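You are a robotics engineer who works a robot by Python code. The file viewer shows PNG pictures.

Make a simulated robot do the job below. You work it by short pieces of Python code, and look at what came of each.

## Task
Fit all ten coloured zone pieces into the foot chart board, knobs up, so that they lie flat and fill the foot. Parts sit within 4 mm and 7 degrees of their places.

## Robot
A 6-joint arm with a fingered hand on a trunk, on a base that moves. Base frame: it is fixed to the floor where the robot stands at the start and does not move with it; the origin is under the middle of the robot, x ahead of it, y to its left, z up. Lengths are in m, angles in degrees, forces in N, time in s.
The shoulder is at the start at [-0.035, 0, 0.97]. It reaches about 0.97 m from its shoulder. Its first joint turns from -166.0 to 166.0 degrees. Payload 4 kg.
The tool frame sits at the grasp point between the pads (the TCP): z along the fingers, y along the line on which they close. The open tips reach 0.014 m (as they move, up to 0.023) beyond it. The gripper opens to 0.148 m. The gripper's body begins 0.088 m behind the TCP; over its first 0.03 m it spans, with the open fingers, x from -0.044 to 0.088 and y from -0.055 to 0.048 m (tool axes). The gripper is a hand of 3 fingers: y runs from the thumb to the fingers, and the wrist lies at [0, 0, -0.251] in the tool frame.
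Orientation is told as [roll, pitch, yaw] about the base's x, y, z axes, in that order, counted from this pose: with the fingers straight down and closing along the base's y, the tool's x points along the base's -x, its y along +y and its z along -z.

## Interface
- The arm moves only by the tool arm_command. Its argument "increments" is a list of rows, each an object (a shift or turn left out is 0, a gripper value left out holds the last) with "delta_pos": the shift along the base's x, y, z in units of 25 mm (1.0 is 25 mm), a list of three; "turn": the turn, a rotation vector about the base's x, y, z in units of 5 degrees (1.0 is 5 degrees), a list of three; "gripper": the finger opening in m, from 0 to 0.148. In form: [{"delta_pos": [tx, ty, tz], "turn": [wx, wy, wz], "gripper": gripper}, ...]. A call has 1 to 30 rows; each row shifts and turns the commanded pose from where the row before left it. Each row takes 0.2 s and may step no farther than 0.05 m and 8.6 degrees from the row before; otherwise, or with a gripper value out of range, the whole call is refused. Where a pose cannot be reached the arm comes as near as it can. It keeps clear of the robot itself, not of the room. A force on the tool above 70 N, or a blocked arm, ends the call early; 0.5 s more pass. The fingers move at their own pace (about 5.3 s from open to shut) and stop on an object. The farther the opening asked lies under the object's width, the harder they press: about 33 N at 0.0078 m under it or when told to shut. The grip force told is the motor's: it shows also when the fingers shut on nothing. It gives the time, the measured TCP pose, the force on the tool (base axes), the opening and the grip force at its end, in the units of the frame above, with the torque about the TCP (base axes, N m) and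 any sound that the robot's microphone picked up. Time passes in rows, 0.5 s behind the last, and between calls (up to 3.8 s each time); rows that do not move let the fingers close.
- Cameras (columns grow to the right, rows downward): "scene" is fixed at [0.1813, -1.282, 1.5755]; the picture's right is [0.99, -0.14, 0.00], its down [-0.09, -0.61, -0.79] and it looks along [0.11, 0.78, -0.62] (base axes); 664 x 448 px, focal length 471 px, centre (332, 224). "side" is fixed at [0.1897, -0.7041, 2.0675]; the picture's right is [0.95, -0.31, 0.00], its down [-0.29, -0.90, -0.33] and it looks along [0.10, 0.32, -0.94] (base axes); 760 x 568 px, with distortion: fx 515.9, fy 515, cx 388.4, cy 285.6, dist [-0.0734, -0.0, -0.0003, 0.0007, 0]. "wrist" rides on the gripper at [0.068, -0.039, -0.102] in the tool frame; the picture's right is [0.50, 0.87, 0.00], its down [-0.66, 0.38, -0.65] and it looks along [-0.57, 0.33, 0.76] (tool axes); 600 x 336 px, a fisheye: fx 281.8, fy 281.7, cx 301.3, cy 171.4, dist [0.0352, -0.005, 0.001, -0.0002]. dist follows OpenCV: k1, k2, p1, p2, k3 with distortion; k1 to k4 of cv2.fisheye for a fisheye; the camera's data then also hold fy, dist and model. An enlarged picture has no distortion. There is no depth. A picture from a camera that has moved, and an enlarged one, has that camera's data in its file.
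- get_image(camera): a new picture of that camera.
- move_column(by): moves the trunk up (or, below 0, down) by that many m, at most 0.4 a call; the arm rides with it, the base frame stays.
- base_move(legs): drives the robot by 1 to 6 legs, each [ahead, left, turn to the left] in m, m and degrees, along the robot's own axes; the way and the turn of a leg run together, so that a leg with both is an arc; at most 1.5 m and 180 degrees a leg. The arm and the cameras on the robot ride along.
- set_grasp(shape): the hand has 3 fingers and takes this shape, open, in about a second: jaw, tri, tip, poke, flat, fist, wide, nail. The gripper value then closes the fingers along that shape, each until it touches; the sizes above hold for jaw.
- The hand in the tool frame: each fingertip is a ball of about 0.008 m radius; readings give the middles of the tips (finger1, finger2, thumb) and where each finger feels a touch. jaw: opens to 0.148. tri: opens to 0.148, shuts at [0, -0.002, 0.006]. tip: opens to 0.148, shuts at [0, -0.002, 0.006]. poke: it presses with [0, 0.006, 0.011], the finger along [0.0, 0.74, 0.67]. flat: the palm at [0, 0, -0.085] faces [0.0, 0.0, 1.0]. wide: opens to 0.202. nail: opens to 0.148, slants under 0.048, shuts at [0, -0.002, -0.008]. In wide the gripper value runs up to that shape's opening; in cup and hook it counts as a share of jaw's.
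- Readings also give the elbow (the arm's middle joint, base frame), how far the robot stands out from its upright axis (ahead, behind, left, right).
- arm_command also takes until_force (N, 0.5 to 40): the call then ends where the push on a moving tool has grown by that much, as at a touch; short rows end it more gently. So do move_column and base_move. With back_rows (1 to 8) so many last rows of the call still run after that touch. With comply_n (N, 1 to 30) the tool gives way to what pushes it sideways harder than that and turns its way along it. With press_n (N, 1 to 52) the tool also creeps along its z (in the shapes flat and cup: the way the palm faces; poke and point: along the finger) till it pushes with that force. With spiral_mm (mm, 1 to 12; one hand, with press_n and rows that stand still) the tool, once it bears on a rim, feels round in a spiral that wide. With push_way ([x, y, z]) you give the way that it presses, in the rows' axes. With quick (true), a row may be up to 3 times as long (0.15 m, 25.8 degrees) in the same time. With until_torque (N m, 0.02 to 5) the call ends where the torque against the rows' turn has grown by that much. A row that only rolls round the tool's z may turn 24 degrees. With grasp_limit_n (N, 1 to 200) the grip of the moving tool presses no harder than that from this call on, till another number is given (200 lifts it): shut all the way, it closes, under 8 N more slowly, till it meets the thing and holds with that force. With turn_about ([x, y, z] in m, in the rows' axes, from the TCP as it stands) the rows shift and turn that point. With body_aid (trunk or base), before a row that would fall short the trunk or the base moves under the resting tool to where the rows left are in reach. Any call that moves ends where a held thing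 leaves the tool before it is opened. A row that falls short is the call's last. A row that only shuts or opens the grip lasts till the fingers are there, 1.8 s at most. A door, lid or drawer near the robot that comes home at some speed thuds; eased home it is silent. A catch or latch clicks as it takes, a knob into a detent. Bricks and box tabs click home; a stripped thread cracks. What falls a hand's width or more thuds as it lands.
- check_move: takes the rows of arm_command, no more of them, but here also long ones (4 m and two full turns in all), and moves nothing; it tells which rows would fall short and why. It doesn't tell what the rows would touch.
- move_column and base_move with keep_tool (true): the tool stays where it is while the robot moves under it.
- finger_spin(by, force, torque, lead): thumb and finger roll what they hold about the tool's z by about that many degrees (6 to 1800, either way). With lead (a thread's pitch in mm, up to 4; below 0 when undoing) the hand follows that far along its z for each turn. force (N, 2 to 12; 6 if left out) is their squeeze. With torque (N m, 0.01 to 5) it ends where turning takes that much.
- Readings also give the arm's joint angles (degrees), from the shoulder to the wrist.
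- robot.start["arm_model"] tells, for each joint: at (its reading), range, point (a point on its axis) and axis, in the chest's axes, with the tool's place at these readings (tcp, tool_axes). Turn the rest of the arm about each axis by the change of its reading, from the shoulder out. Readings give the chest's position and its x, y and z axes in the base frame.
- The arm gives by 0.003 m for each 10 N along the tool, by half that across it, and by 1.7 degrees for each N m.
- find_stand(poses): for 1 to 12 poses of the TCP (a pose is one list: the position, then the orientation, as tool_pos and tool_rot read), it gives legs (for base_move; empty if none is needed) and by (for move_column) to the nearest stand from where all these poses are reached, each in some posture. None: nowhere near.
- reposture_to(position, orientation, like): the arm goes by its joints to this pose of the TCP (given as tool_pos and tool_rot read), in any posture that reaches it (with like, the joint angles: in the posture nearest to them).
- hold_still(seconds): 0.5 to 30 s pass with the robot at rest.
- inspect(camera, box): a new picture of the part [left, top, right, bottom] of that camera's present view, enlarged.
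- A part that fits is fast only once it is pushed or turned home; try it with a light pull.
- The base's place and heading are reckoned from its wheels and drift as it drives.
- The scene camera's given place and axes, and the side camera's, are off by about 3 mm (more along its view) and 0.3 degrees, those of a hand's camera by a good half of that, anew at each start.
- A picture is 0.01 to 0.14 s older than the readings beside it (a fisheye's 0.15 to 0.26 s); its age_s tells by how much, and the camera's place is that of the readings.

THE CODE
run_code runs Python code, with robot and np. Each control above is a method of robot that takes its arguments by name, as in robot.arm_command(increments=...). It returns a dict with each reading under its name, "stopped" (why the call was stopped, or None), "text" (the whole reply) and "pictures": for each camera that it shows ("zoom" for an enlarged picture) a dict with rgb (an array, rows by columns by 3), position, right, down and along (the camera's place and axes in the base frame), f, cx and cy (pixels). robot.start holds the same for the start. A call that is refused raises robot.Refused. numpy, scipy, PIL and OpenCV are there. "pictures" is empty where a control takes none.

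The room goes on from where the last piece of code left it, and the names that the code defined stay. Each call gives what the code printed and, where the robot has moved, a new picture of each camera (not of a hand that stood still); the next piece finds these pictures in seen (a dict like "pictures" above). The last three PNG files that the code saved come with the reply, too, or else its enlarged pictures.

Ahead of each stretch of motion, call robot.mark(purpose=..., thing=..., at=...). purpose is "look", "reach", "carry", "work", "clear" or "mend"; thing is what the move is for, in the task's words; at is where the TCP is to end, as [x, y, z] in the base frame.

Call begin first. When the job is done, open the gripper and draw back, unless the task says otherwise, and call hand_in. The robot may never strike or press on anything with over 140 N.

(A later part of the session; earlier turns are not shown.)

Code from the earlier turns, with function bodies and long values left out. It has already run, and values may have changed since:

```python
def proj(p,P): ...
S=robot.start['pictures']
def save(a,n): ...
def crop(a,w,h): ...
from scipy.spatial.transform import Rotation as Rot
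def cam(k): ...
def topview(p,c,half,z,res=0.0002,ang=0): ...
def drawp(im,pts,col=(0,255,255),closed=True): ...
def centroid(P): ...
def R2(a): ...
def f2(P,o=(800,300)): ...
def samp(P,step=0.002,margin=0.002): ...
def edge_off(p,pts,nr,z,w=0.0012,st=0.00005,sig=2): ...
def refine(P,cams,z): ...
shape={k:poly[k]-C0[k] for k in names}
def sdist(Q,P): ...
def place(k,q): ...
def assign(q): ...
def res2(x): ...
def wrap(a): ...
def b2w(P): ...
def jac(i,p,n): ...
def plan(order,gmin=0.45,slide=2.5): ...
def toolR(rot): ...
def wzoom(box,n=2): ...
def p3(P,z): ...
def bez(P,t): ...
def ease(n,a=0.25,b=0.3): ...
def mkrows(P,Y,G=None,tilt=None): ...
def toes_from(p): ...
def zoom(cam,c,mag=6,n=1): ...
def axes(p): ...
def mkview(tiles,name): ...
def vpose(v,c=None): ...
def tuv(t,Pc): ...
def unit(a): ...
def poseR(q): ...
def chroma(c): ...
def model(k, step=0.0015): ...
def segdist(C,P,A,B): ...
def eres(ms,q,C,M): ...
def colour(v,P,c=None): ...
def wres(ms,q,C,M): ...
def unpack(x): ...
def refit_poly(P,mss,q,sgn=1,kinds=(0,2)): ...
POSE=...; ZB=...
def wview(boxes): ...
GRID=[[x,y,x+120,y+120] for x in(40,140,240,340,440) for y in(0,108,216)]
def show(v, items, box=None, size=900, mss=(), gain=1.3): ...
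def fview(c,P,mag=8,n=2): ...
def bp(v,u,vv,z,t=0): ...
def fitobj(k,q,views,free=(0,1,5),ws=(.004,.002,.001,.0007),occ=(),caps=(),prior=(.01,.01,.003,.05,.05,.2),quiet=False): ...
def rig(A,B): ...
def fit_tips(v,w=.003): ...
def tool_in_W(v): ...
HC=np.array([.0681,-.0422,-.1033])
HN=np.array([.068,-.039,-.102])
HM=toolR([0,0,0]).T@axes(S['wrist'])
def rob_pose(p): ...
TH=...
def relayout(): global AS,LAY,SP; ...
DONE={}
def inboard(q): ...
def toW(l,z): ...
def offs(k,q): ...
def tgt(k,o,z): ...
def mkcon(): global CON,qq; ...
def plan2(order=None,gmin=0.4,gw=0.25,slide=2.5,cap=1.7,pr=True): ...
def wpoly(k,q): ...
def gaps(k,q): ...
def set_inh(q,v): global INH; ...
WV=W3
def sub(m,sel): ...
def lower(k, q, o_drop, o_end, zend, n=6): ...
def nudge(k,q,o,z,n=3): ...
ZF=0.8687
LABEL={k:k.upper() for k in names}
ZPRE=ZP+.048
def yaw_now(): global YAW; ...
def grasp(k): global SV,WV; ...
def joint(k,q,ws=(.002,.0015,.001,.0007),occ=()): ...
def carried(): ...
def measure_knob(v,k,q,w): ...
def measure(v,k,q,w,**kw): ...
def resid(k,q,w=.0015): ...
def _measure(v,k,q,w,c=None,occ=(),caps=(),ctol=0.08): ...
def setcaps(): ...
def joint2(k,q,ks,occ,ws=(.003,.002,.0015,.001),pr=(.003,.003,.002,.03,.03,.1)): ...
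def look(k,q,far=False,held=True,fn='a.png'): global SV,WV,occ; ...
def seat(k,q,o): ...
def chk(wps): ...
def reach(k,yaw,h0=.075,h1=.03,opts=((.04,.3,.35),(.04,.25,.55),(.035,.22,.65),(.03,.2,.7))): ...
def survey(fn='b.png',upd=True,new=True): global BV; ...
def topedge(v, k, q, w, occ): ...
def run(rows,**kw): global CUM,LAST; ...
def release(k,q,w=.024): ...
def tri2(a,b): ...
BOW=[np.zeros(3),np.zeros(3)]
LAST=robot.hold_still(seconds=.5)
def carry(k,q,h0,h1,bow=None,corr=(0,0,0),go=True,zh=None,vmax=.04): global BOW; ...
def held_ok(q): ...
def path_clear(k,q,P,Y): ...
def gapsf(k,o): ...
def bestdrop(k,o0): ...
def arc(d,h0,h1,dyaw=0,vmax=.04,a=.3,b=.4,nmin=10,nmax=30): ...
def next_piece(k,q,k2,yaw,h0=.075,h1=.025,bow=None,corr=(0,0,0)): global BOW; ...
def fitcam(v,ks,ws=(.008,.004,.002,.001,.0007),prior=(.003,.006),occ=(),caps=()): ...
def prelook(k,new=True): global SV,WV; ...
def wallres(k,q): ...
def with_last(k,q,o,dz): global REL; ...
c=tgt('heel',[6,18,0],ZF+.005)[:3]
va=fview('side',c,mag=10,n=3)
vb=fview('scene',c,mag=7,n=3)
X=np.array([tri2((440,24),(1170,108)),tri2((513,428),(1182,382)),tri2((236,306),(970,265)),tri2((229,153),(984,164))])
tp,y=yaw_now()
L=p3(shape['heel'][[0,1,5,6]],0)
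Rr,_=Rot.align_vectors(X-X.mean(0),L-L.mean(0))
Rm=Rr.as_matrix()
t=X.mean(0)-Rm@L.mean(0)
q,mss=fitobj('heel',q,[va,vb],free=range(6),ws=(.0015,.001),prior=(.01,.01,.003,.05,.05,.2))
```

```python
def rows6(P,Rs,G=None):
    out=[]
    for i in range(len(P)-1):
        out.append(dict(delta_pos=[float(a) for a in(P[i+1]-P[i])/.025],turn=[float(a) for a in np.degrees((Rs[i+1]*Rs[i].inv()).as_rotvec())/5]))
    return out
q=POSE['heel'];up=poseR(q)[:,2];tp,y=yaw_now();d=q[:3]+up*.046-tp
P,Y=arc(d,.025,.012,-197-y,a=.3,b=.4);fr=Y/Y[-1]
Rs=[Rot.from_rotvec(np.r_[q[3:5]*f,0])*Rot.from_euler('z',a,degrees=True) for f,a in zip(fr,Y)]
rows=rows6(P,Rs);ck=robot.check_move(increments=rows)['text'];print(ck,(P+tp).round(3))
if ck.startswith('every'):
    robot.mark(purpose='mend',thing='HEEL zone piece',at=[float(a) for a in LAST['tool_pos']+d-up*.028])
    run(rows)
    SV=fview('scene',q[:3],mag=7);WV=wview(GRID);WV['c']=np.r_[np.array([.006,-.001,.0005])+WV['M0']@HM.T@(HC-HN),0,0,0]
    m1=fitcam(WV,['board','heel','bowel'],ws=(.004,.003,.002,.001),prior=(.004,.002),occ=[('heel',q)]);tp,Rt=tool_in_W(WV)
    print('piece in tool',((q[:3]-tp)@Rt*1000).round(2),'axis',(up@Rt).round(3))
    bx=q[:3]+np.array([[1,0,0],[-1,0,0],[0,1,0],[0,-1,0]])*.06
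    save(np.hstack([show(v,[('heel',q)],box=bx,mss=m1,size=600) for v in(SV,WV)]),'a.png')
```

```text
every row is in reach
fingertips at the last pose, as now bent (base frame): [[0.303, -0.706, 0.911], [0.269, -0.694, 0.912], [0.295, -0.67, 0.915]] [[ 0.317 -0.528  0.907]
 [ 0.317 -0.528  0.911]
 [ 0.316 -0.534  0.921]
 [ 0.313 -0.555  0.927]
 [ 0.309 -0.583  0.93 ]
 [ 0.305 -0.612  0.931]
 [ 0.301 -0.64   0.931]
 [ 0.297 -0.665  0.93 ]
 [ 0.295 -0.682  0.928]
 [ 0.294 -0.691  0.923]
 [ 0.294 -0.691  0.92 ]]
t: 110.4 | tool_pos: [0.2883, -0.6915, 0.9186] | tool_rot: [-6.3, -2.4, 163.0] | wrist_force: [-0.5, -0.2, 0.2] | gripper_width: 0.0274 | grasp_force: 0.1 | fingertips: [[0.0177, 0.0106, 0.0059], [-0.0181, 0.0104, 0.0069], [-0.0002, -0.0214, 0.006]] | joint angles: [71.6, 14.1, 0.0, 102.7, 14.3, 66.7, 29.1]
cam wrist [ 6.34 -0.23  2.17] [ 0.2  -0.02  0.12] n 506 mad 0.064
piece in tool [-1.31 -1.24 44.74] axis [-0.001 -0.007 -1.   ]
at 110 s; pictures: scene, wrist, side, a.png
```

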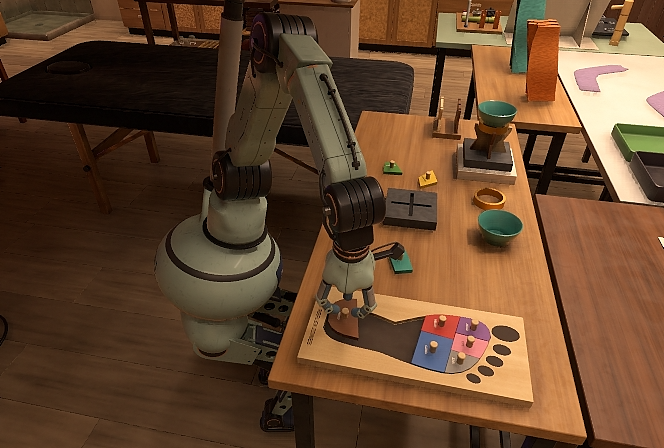

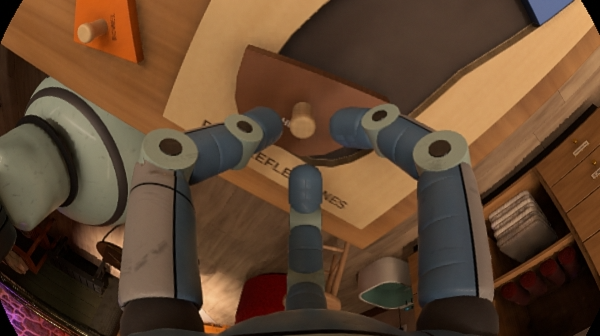

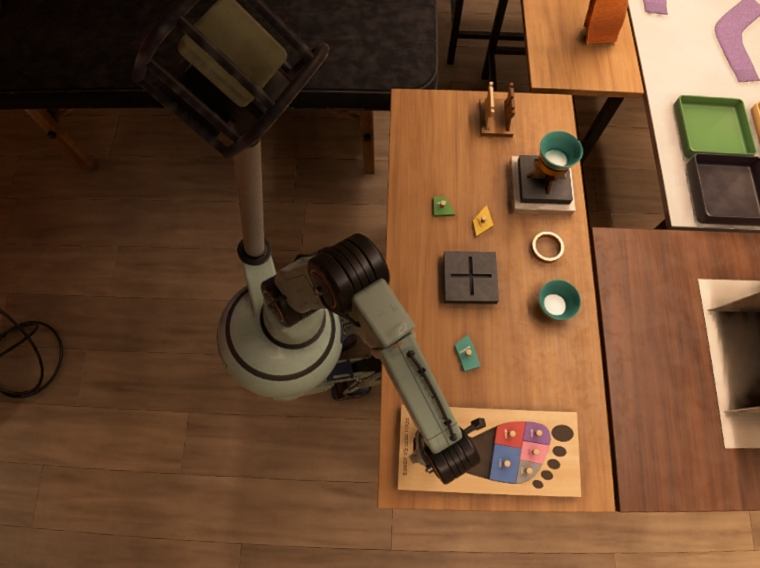

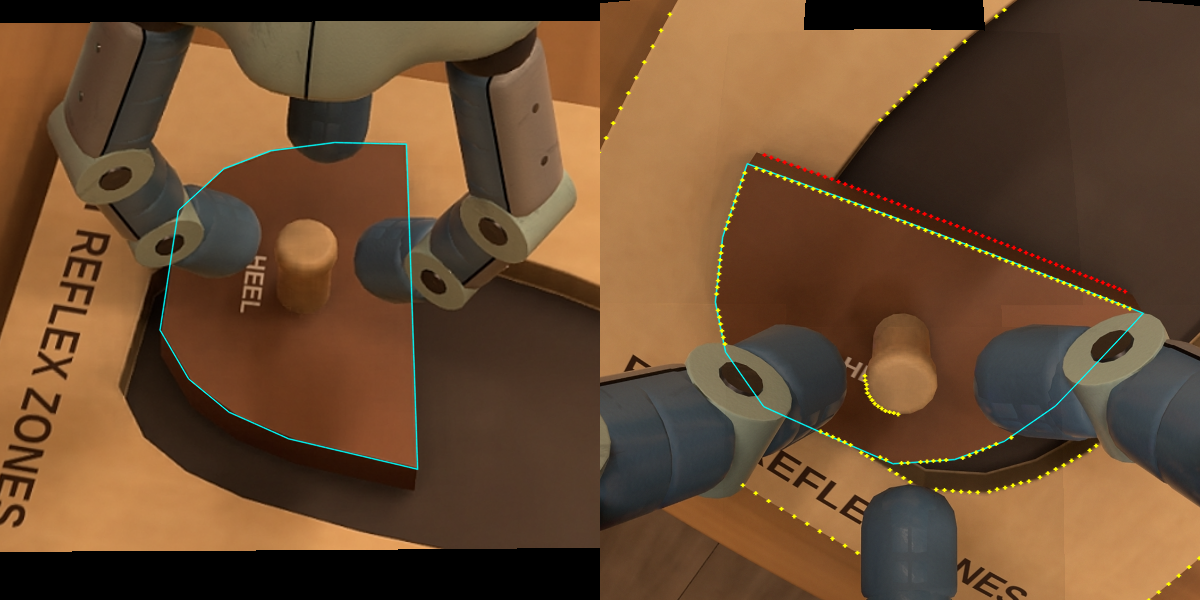

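```python
d=q[:3]-Rt@np.array([0,.0005,.0182])-tp;s=np.r_[0,ease(6,.3,.5)];ax=up*(d@up)
P=np.outer(np.minimum(1,s*2.5),d-ax)+np.outer(s,ax)
run(mkrows(P,np.zeros(7))+[dict(gripper=.004)],grasp_limit_n=15)
Q=look('heel',q+np.r_[up*.0015,0,0,0],held=False,fn='b.png');set_inh(Q,WV)
if .008<LAST['gripper_width']<.013 and LAST['grasp_force']>6 and np.abs(np.degrees(Q-q)[3:5]).max()<2:
    T=tgt('heel',[3,-.2,.1],ZB+TH+.0035);s=np.r_[0,ease(6,.3,.4)];d=T[:3]-Q[:3]
    P=np.array([bez([0*d,[0,0,d[2]+.002],d+[0,0,.002],d],t) for t in s])
    Rs=[Rot.from_euler('z',(T[5]-Q[5]+np.pi)%(2*np.pi)-np.pi).__pow__(t)*Rot.from_rotvec(np.r_[-Q[3:5]*min(1,t*1.5),0]) for t in s]
    robot.mark(purpose='mend',thing='HEEL zone piece',at=[float(a) for a in LAST['tool_pos']+d-[0,0,.011]])
    run(rows6(P,Rs));Q=look('heel',T);resid('heel',Q);wallres('heel',Q)
```

```text
t: 113.2 | tool_pos: [0.2864, -0.6859, 0.8931] | tool_rot: [-6.3, -2.3, 162.9] | wrist_force: [0.2, -0.3, 0.6] | gripper_width: 0.0097 | grasp_force: 15.1 | fingertips: [[0.0105, 0.0064, 0.0051], [-0.0089, 0.0055, 0.0055], [0.0005, -0.0117, 0.005]] | touch: [[0.0061, 0.0026, 0.0054], [-0.0034, 0.0019, 0.0049], [0.0005, -0.006, 0.0049]] | joint angles: [71.0, 15.0, 0.0, 105.8, 14.8, 62.6, 28.5]
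cam wrist [6.97 0.59 1.84] [ 0.14 -0.16  0.1 ] n 303 mad 0.052
  heel [ 0.2936 -0.6858  0.8757] [  6.27   1.32 -67.43] n [163, 166] p80 [0.25, 0.35] cam adj [-0.16  0.24  0.03] sd [0.06 0.11 0.13] [0.21 0.28 0.13]
  vs carried guess [ 0.23 -0.02 -0.21] [-0.25  0.91 -1.65] | vs aim [ 0.23 -0.02 -0.21] -1.65 | tool [ -6.46  -2.27 163.23]
  OFFSET [ 5.12 14.85  3.45] over floor 6.99 gaps {'wall': -15.43}
in hand [ 0.9  -0.02 16.45]
t: 114.6 | tool_pos: [0.281, -0.6993, 0.8963] | tool_rot: [-0.4, 0.8, 159.9] | wrist_force: [0.0, -0.3, 0.1] | gripper_width: 0.0097 | grasp_force: 15.1 | fingertips: [[0.0105, 0.0064, 0.0051], [-0.0089, 0.0055, 0.0055], [0.0005, -0.0117, 0.005]] | touch: [[0.0057, 0.0026, 0.005], [-0.0038, 0.0019, 0.0051], [0.0007, -0.0062, 0.0047]] | joint angles: [72.0, 12.2, 0.0, 109.3, 14.9, 55.4, 30.4]
cam wrist [7.   2.22 3.2 ] [ 0.22 -0.3   0.36] n 249 mad 0.031
  heel [ 0.2872 -0.7007  0.8798] [  0.1   -0.15 -70.43] n [112, 158] p80 [0.3, 0.3] cam adj [ 0.48 -0.78 -0.06] sd [0.11 0.14 0.15] [0.2  0.27 0.23]
  vs carried guess [-0.15 -0.49 -0.52] [ 0.39 -0.02 -0.19] | vs aim [ 0.83 -1.57 -0.25] 0.34 | tool [ -0.75   0.88 160.25]
  OFFSET [ 4.33 -1.37  0.44] over floor 11.1 gaps {'wall': -0.3}
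in hand [ 0.59  0.33 16.98]
  scene [(0, 1, 27, -0.4), (1, 1, 18, 0.3), (1, 2, 18, 0.05), (2, 1, 8, 0.18), (2, 2, 8, -0.12), (3, 1, 6, 0.13), (3, 2, 6, -0.15), (4, 1, 8, 0.03), (5, 0, 4, -0.05), (6, 0, 8, -0.05), (7, 0, 6, -0.07), (9, 0, 5, -0.05)] knob [0.15 0.14 0.11 0.12 0.1  0.09 0.1  0.1  0.32]
  wrist [(0, 1, 58, 0.05), (0, 2, 46, -0.05), (2, 0, 7, 0.0), (3, 0, 6, 0.03), (5, 0, 7, 0.0), (8, 0, 3, 0.7), (9, 0, 9, 0.15)] knob [ 1.36 -0.02 -0.03 -0.01  0.    0.03  0.09  0.12]
  wall scene [('+v', 12, -0.1), ('-v', 42, -0.05)]
  wall wrist [('+v', 15, 0.25), ('-v', 14, -0.05)]
at 115 s; pictures: scene, wrist, side, b.png, a.png
```

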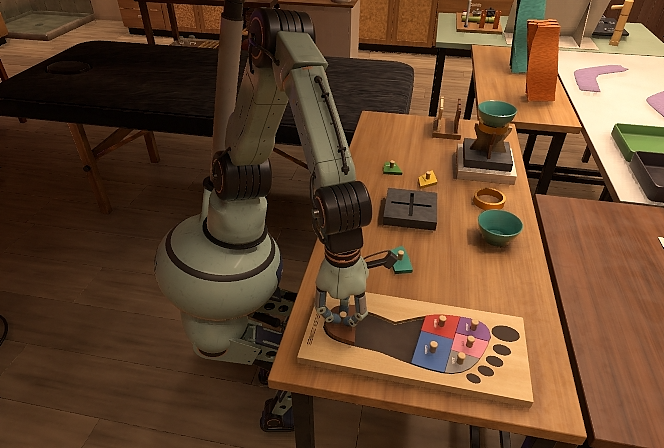

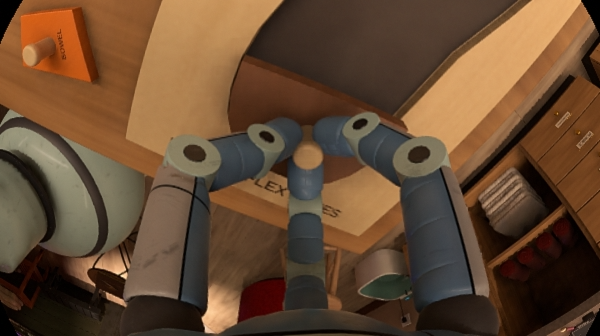

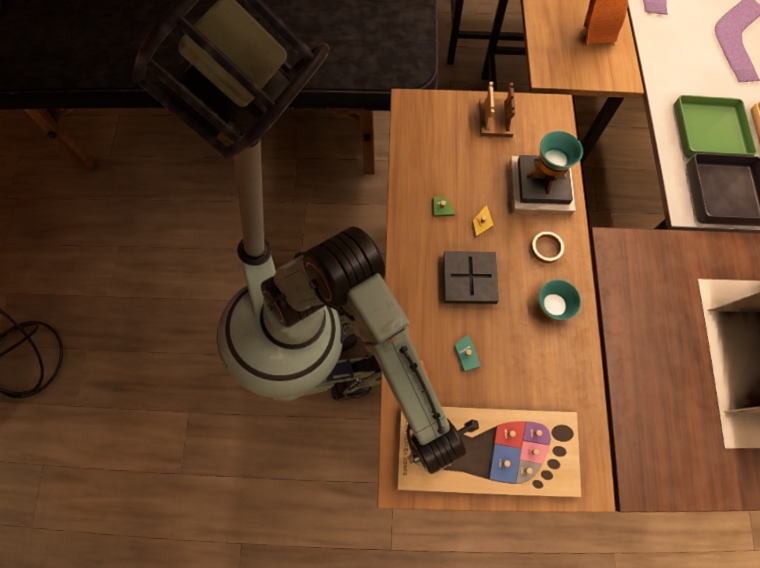

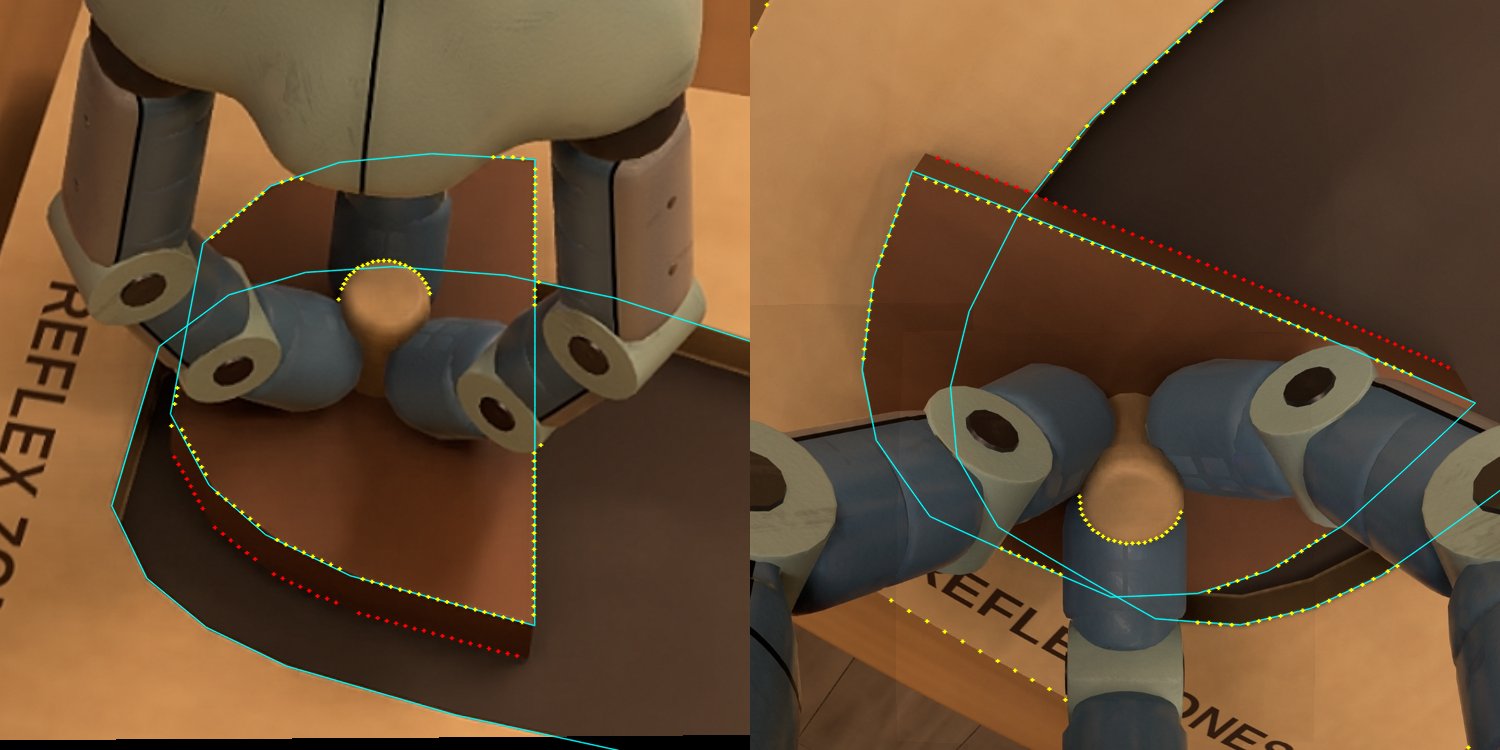

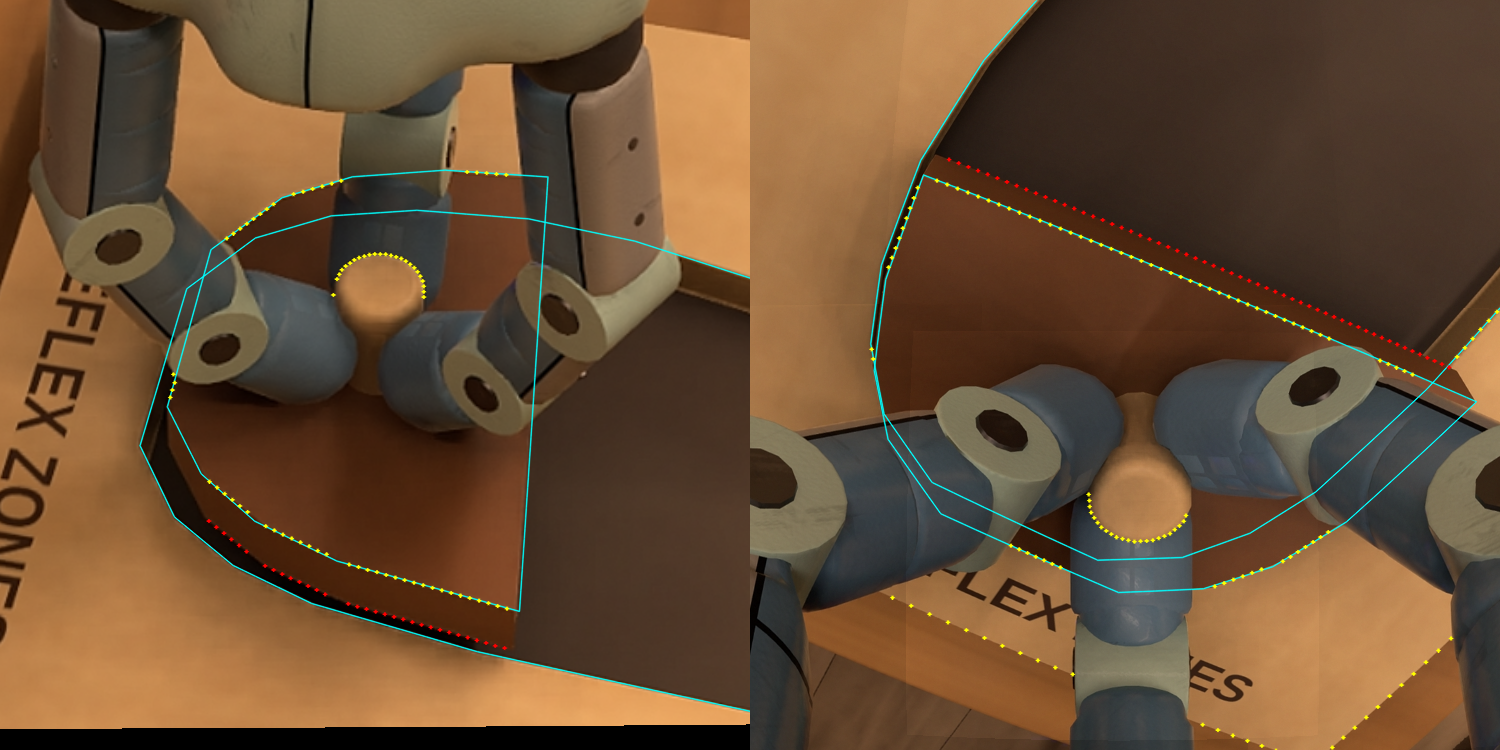

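```python
rows,T=nudge('heel',Q,[3.8,-.35,.3],ZB+TH+.0013,n=2);r=run(rows);Q=look('heel',T,fn='b.png')
if gaps('heel',Q)['wall']>.35:
    rows,T=lower('heel',Q,offs('heel',Q),[.1,-.3,.2],ZF+.0015,n=6);run(rows,until_force=5);Q=look('heel',T)
```

```text
t: 115.2 | tool_pos: [0.2813, -0.6967, 0.8953] | tool_rot: [-0.3, 0.8, 159.4] | wrist_force: [0.6, 0.8, -0.2] | gripper_width: 0.0096 | grasp_force: 14.9 | fingertips: [[0.0105, 0.0064, 0.0051], [-0.0089, 0.0055, 0.0055], [0.0005, -0.0117, 0.005]] | touch: [[0.0056, 0.0032, 0.0054], [-0.0053, 0.0018, 0.0044], [0.0011, -0.0054, 0.0053]] | joint angles: [71.7, 12.1, 0.0, 109.6, 14.9, 55.1, 31.0]
cam wrist [5.81 1.19 1.28] [-0.06 -0.2   0.72] n 253 mad 0.032
  heel [ 0.288  -0.7003  0.8786] [ -0.27  -0.24 -70.57] n [111, 166] p80 [0.3, 0.35] cam adj [ 0.78 -0.43  0.11] sd [0.12 0.14 0.15] [0.2  0.27 0.23]
  vs carried guess [ 0.93 -0.07  0.86] [-0.03 -0.15 -0.06] | vs aim [ 0.95 -0.69  0.71] 0.0 | tool [ -0.46   0.81 160.13]
  OFFSET [ 4.93 -0.66  0.3 ] over floor 9.87 gaps {'wall': 0.36}
in hand [ 0.93  0.08 16.35]
t: 116.7 | tool_pos: [0.2759, -0.6956, 0.8866] | tool_rot: [-0.3, 0.8, 159.4] | wrist_force: [1.4, -1.0, -0.5] | gripper_width: 0.0097 | grasp_force: 15.6 | fingertips: [[0.0105, 0.0064, 0.0051], [-0.0089, 0.0055, 0.0055], [0.0005, -0.0117, 0.005]] | touch: [[0.0067, 0.0033, 0.0047], [-0.0035, 0.0015, 0.0047], [0.0012, -0.0062, 0.0049]] | joint angles: [72.1, 12.3, 0.0, 111.1, 15.3, 53.6, 30.1]
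cam wrist [6.22 2.16 1.25] [ 0.12 -0.21  0.18] n 240 mad 0.035
  heel [ 0.283  -0.6978  0.8701] [ -0.79  -0.85 -71.44] n [81, 167] p80 [0.2, 0.3] cam adj [ 0.84 -1.3   0.12] sd [0.13 0.15 0.16] [0.22 0.28 0.26]
  vs carried guess [ 0.36 -0.59 -0.19] [-0.4  -0.44 -0.42] | vs aim [-0.58  0.38 -0.05] -0.76 | tool [ -0.65   0.8  159.59]
  OFFSET [-0.58 -0.15 -0.56] over floor 1.45 gaps {'wall': -0.33}
in hand [ 0.74  0.23 16.72]
at 117 s; pictures: scene, wrist, side, b.png, a.png
```

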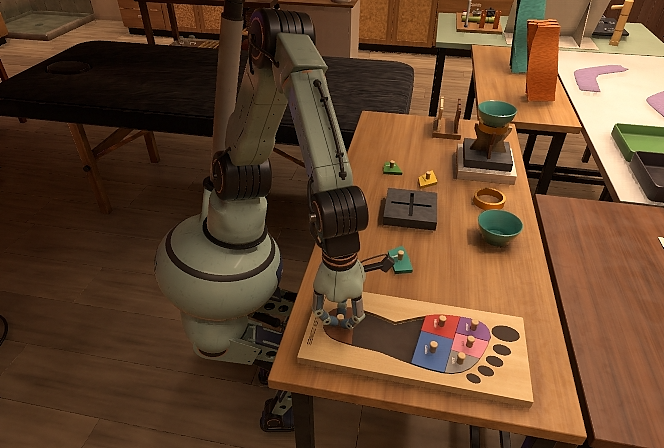

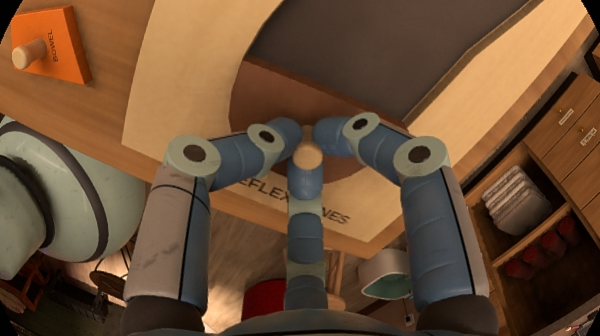

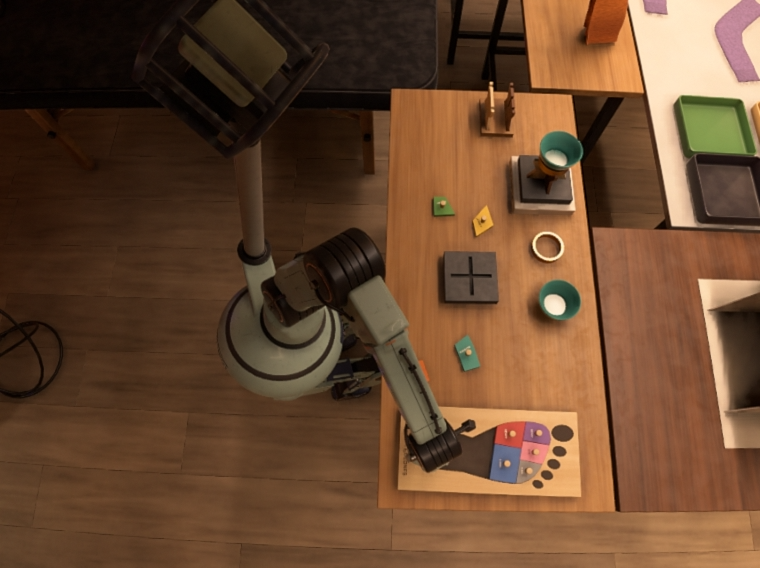

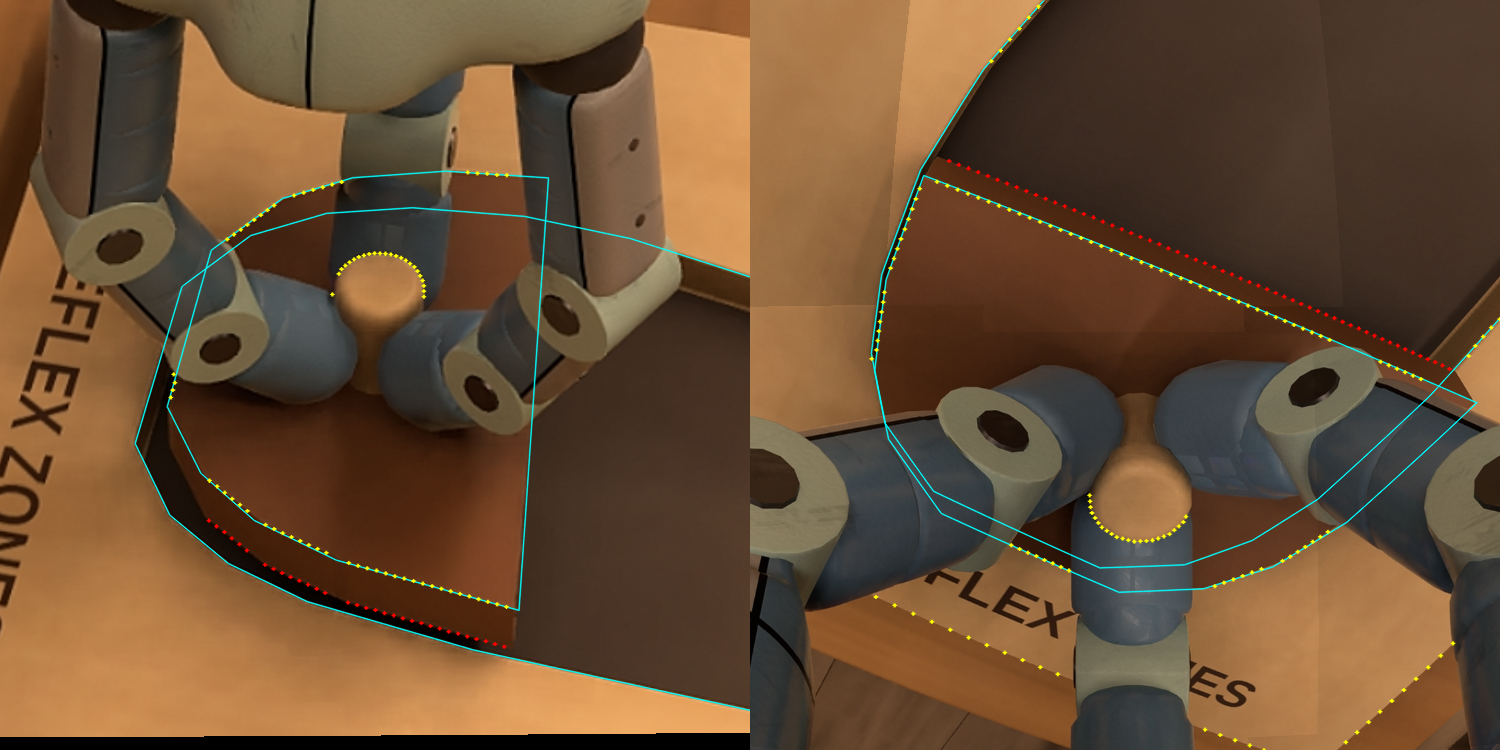

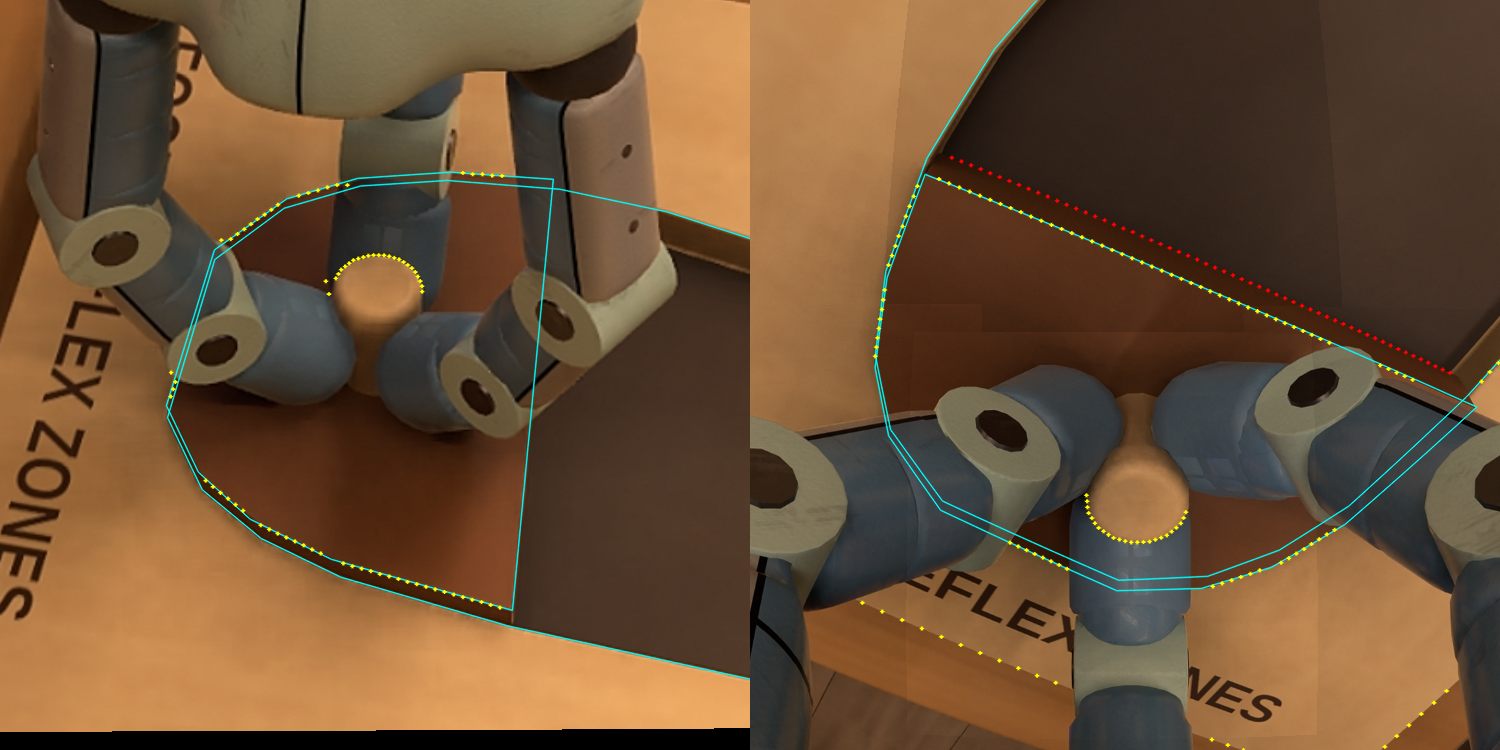

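```python
def state(): print({k:LAST.get(k) for k in('t','gripper_width','grasp_force','fingertips','touch')})
robot.mark(purpose='clear',thing='HEEL zone piece',at=[float(a) for a in np.array(LAST['tool_pos'])+[0,0,.03]])
r=run([dict(gripper=.027)],grasp_limit_n=1)
ims=[wzoom([200,40,420,230],1)['rgb'][76:524],crop(zoom('scene',proj(S['scene'],Q[:3]+[0,0,.01]),mag=8)['rgb'],600,448)]
LAST=robot.hold_still(seconds=.5);state()
ims2=[wzoom([200,40,420,230],1)['rgb'][76:524],crop(zoom('scene',proj(S['scene'],Q[:3]+[0,0,.01]),mag=8)['rgb'],600,448)]
save(np.vstack([np.hstack(ims),np.hstack(ims2)])*1.3,'b.png')
T=Q.copy();T[2:5]=ZF,0,0;Q=look('heel',T,held=False)
```

```text
t: 117.9 | tool_pos: [0.2755, -0.6953, 0.8869] | tool_rot: [-0.3, 0.8, 159.4] | wrist_force: [-0.1, 0.2, 0.3] | mean force: [0.94, -0.25, 0.45] | gripper_width: 0.0263 | grasp_force: 0.0 | fingertips: [[0.019, 0.011, 0.006], [-0.0186, 0.0103, 0.0046], [0.0006, -0.0221, 0.006]] | touch: [[0.0151, 0.0141, 0.0152], -, [-0.0059, -0.0232, 0.0152]] | joint angles: [72.1, 12.3, 0.0, 111.1, 15.2, 53.6, 30.1]
{'t': 118.4, 'gripper_width': 0.0261, 'grasp_force': 0.1, 'fingertips': [[0.019, 0.011, 0.006], [-0.0188, 0.0113, 0.0057], [0.0006, -0.0221, 0.006]], 'touch': [[0.0142, 0.0145, 0.0153], None, None]}
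cam wrist [5.76 2.04 0.23] [ 0.09 -0.22  0.19] n 239 mad 0.034
  heel [ 0.2832 -0.6976  0.8693] [ -0.32  -0.11 -70.72] n [83, 148] p80 [0.16, 0.34] cam adj [ 0.77 -0.8   0.18] sd [0.11 0.15 0.16] [0.22 0.26 0.31]
  vs carried guess [0.19 0.21 0.56] [-0.32 -0.11  0.72] | vs aim [0.19 0.21 0.56] 0.72 | tool [ -0.54   0.85 159.62]
  OFFSET [-0.47  0.12  0.15] over floor 0.56 gaps {'wall': -0.17}
at 118 s; pictures: scene, wrist, side, b.png, a.png
```

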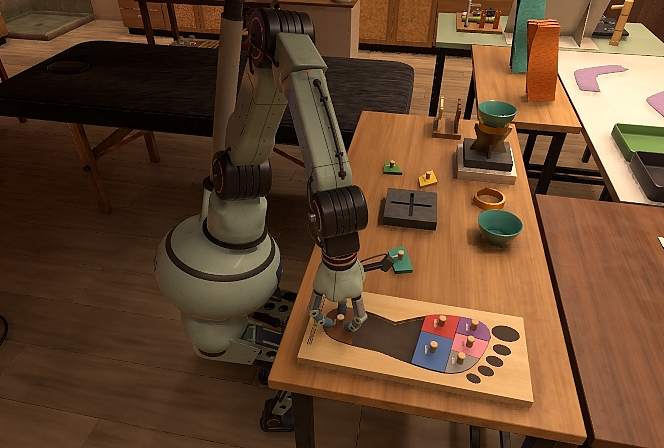

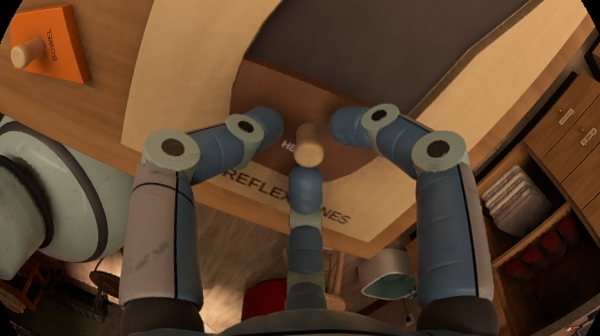

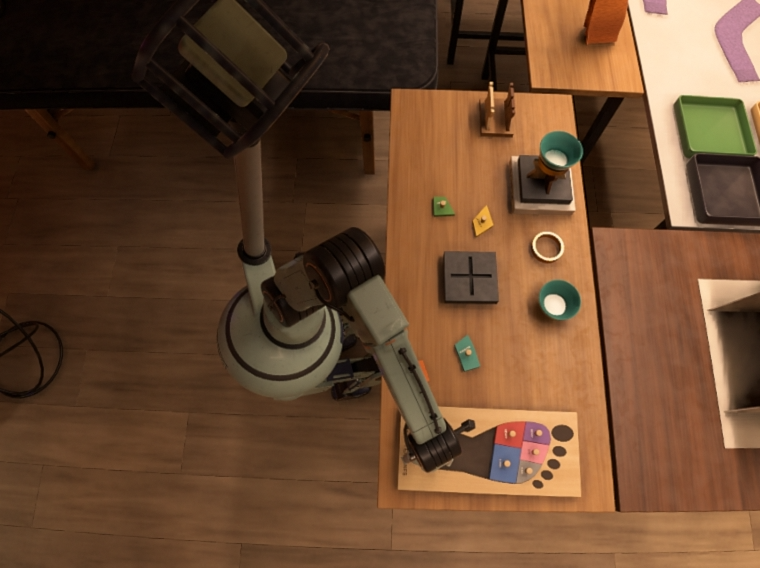

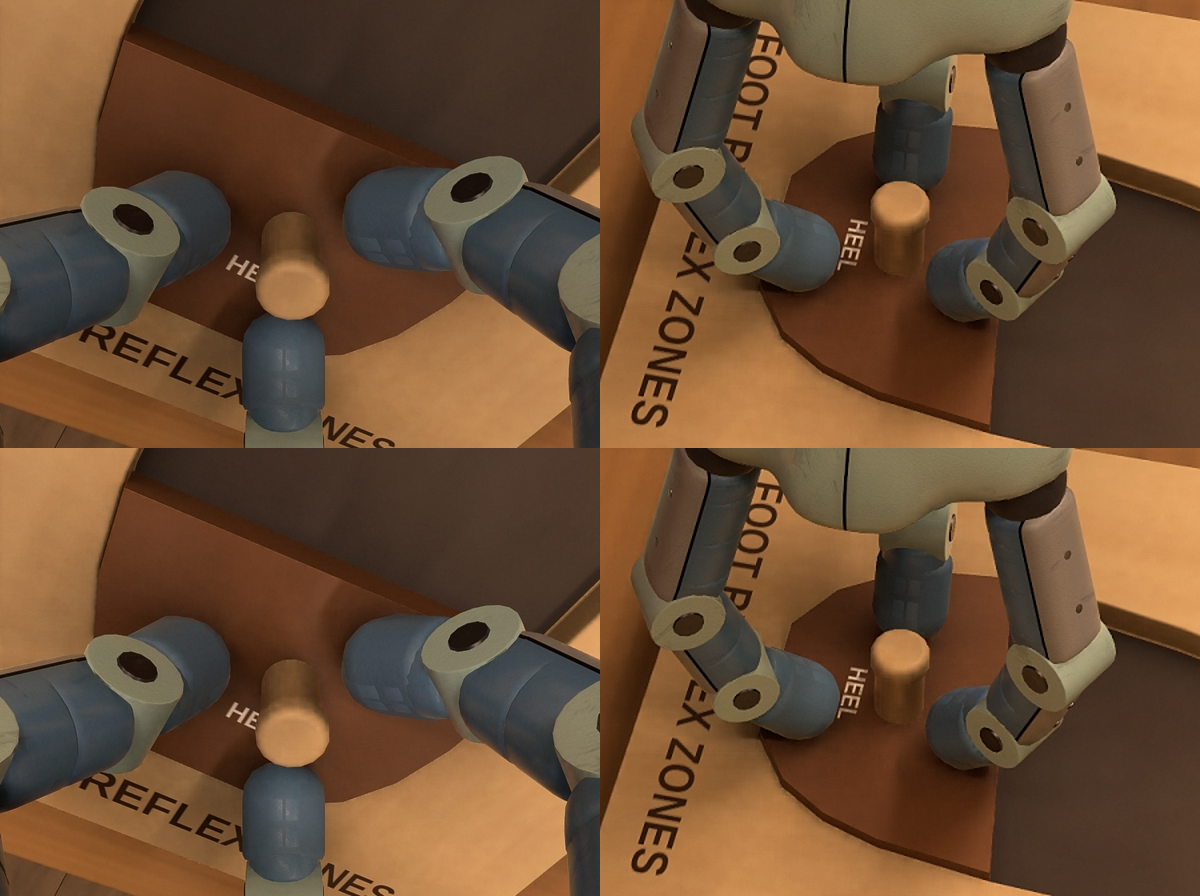

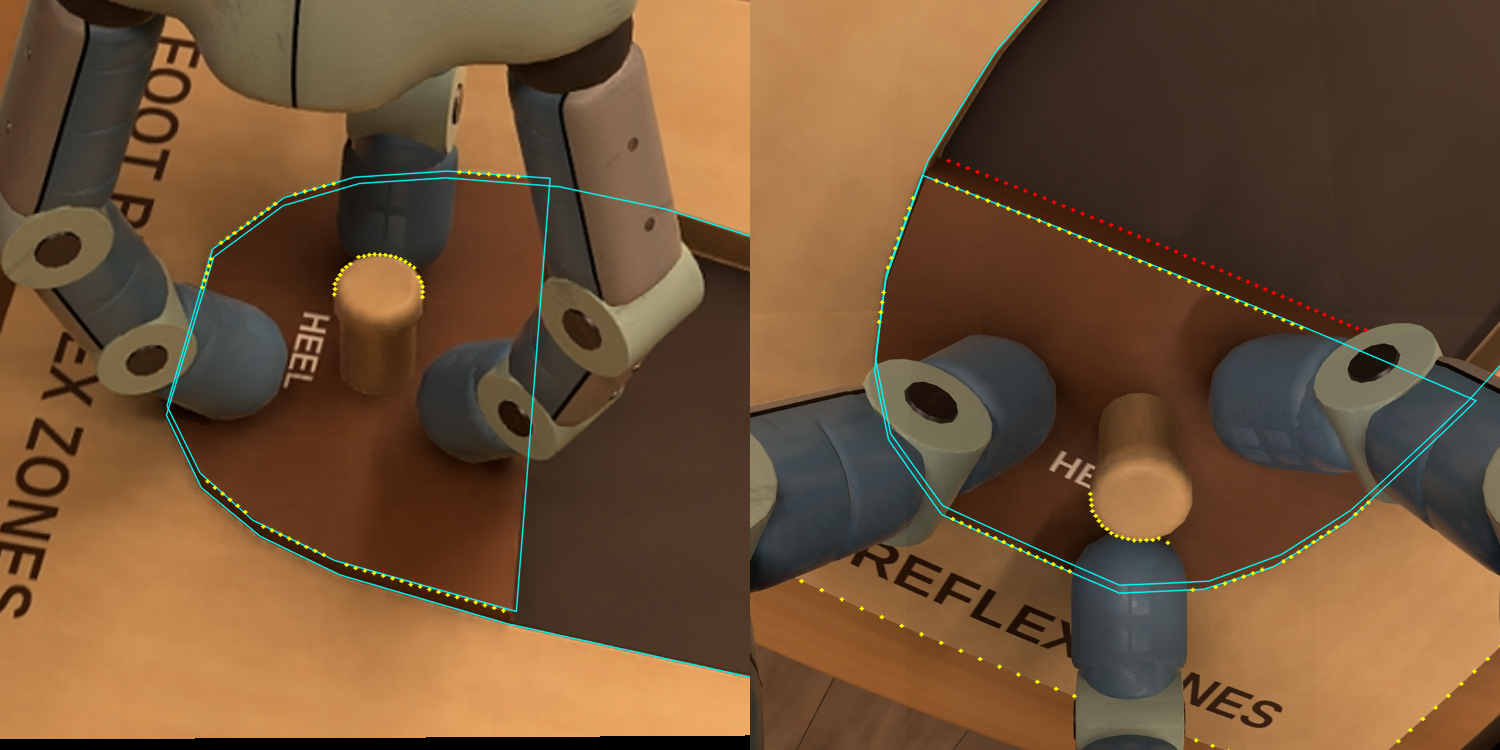

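```python
def reach(k,yaw,h0=.07,h1=.02,bow=None,corr=(0,0,0)):
    global BOW
    tp,y=yaw_now();d=np.r_[POSE[k][:2],ZPRE]-tp+corr
    zt=toolR(LAST['tool_rot'])[:,2];tl=np.degrees(np.cross(zt,[0,0,-1]))[:2]
    BOW=[np.zeros(3),np.zeros(3)] if bow is None else [np.array(b,float) for b in bow]
    P,Y=arc(d,h0,h1,yaw-y,a=.3,b=.35,nmin=12);BOW=[np.zeros(3),np.zeros(3)]
    rows=mkrows(P,Y,tilt=tl if np.linalg.norm(tl)>.5 else None);ck=robot.check_move(increments=rows)['text']
    print('reach',d,round(yaw-y,1),len(P)-1,tl.round(2),'first rows',(P[1:6]*1000).round(0).tolist())
    if not ck.startswith('every'): print('NOT RUN',ck);return False
    robot.mark(purpose='reach',thing=LABEL[k]+' zone piece',at=[float(a) for a in LAST['tool_pos']+d-[0,0,.03]])
    return run(rows)['stopped'] is None
def done(k,q): DONE[k]=1;POSE[k]=q.copy();POSE[k][2:5]=ZF,0,0
done('heel',Q)
if reach('bowel',-170): prelook('bowel');survey();PL=plan2()
```

```text
reach [0.0373 0.1674 0.0187] 30.4 12 [0.   0.85] first rows [[0.0, 0.0, 3.0], [0.0, 0.0, 13.0], [0.0, 2.0, 29.0], [3.0, 15.0, 49.0], [9.0, 42.0, 55.0]]
t: 121.1 | tool_pos: [0.3123, -0.5276, 0.9066] | tool_rot: [-0.6, -0.2, -170.3] | wrist_force: [-0.5, 1.2, -0.5] | gripper_width: 0.0257 | grasp_force: 0.0 | fingertips: [[0.0186, 0.0117, 0.0059], [-0.0188, 0.0113, 0.0057], [0.0006, -0.0221, 0.006]] | joint angles: [55.0, -8.9, 0.0, 130.6, 12.6, 52.6, 18.5]
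bowel [ 0.3185 -0.5298  0.857 ] [ 0.    0.   -0.01] n [68] mad [0.05] sd [0.19 0.16 0.  ] [0.   0.   0.78]
  shift [ 0.05 -0.13]
cam wrist [4.6  1.15 4.58] [ 0.06 -0.03  0.12] n 352 mad 0.045
  tool-knob [-1.06  0.6  51.31] -170.13
board shift [0.   0.05] -0.008 [597, 616]
  head offset [ 0.15  0.52 -0.35] was [ 0.16  0.51 -0.36] n [82, 101] res 0.05 0.2 z -0.05 tilt [ 0.2 -0.1]
  pink offset [0.04 0.17 0.09] was [0.04 0.17 0.09] n [90, 93] res -0.0 0.09 z 0.02 tilt [0.  0.1]
  ear offset [0.35 0.42 0.28] was [0.35 0.42 0.28] n [84, 84] res 0.01 0.1 z 0.1 tilt [0.6 0.2]
  heart offset [ 0.4   0.82 -0.42] was [ 0.4   0.82 -0.42] n [126, 131] res -0.11 0.21 z 0.06 tilt [-0.2  0.3]
  lung offset [0.96 1.13 0.29] was [0.96 1.13 0.29] n [164, 164] res -0.04 0.16 z 0.26 tilt [0.3 0.5]
  heel offset [-0.71  0.42 -0.39] was [-0.47  0.12  0.15] n [135, 135] res -0.1 0.19 z 0.37 tilt [-0.2  0.1]
bowel final [-1.39 -0.26 -0.  ] drop [-0.27  1.13 -0.  ] clear 1.7
bladder final [-0.09 -0.11 -0.  ] drop [-0.09 -0.56 -0.  ] clear 1.15
kidney final [ 1.36 -0.66 -0.  ] drop [ 0.35  1.07 -0.  ] clear 1.7
stomach final [-0.18 -0.87 -0.  ] drop [-0.18 -0.87 -0.  ] clear 1.26
at 121 s; pictures: scene, wrist, side, a.png, b.png
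```

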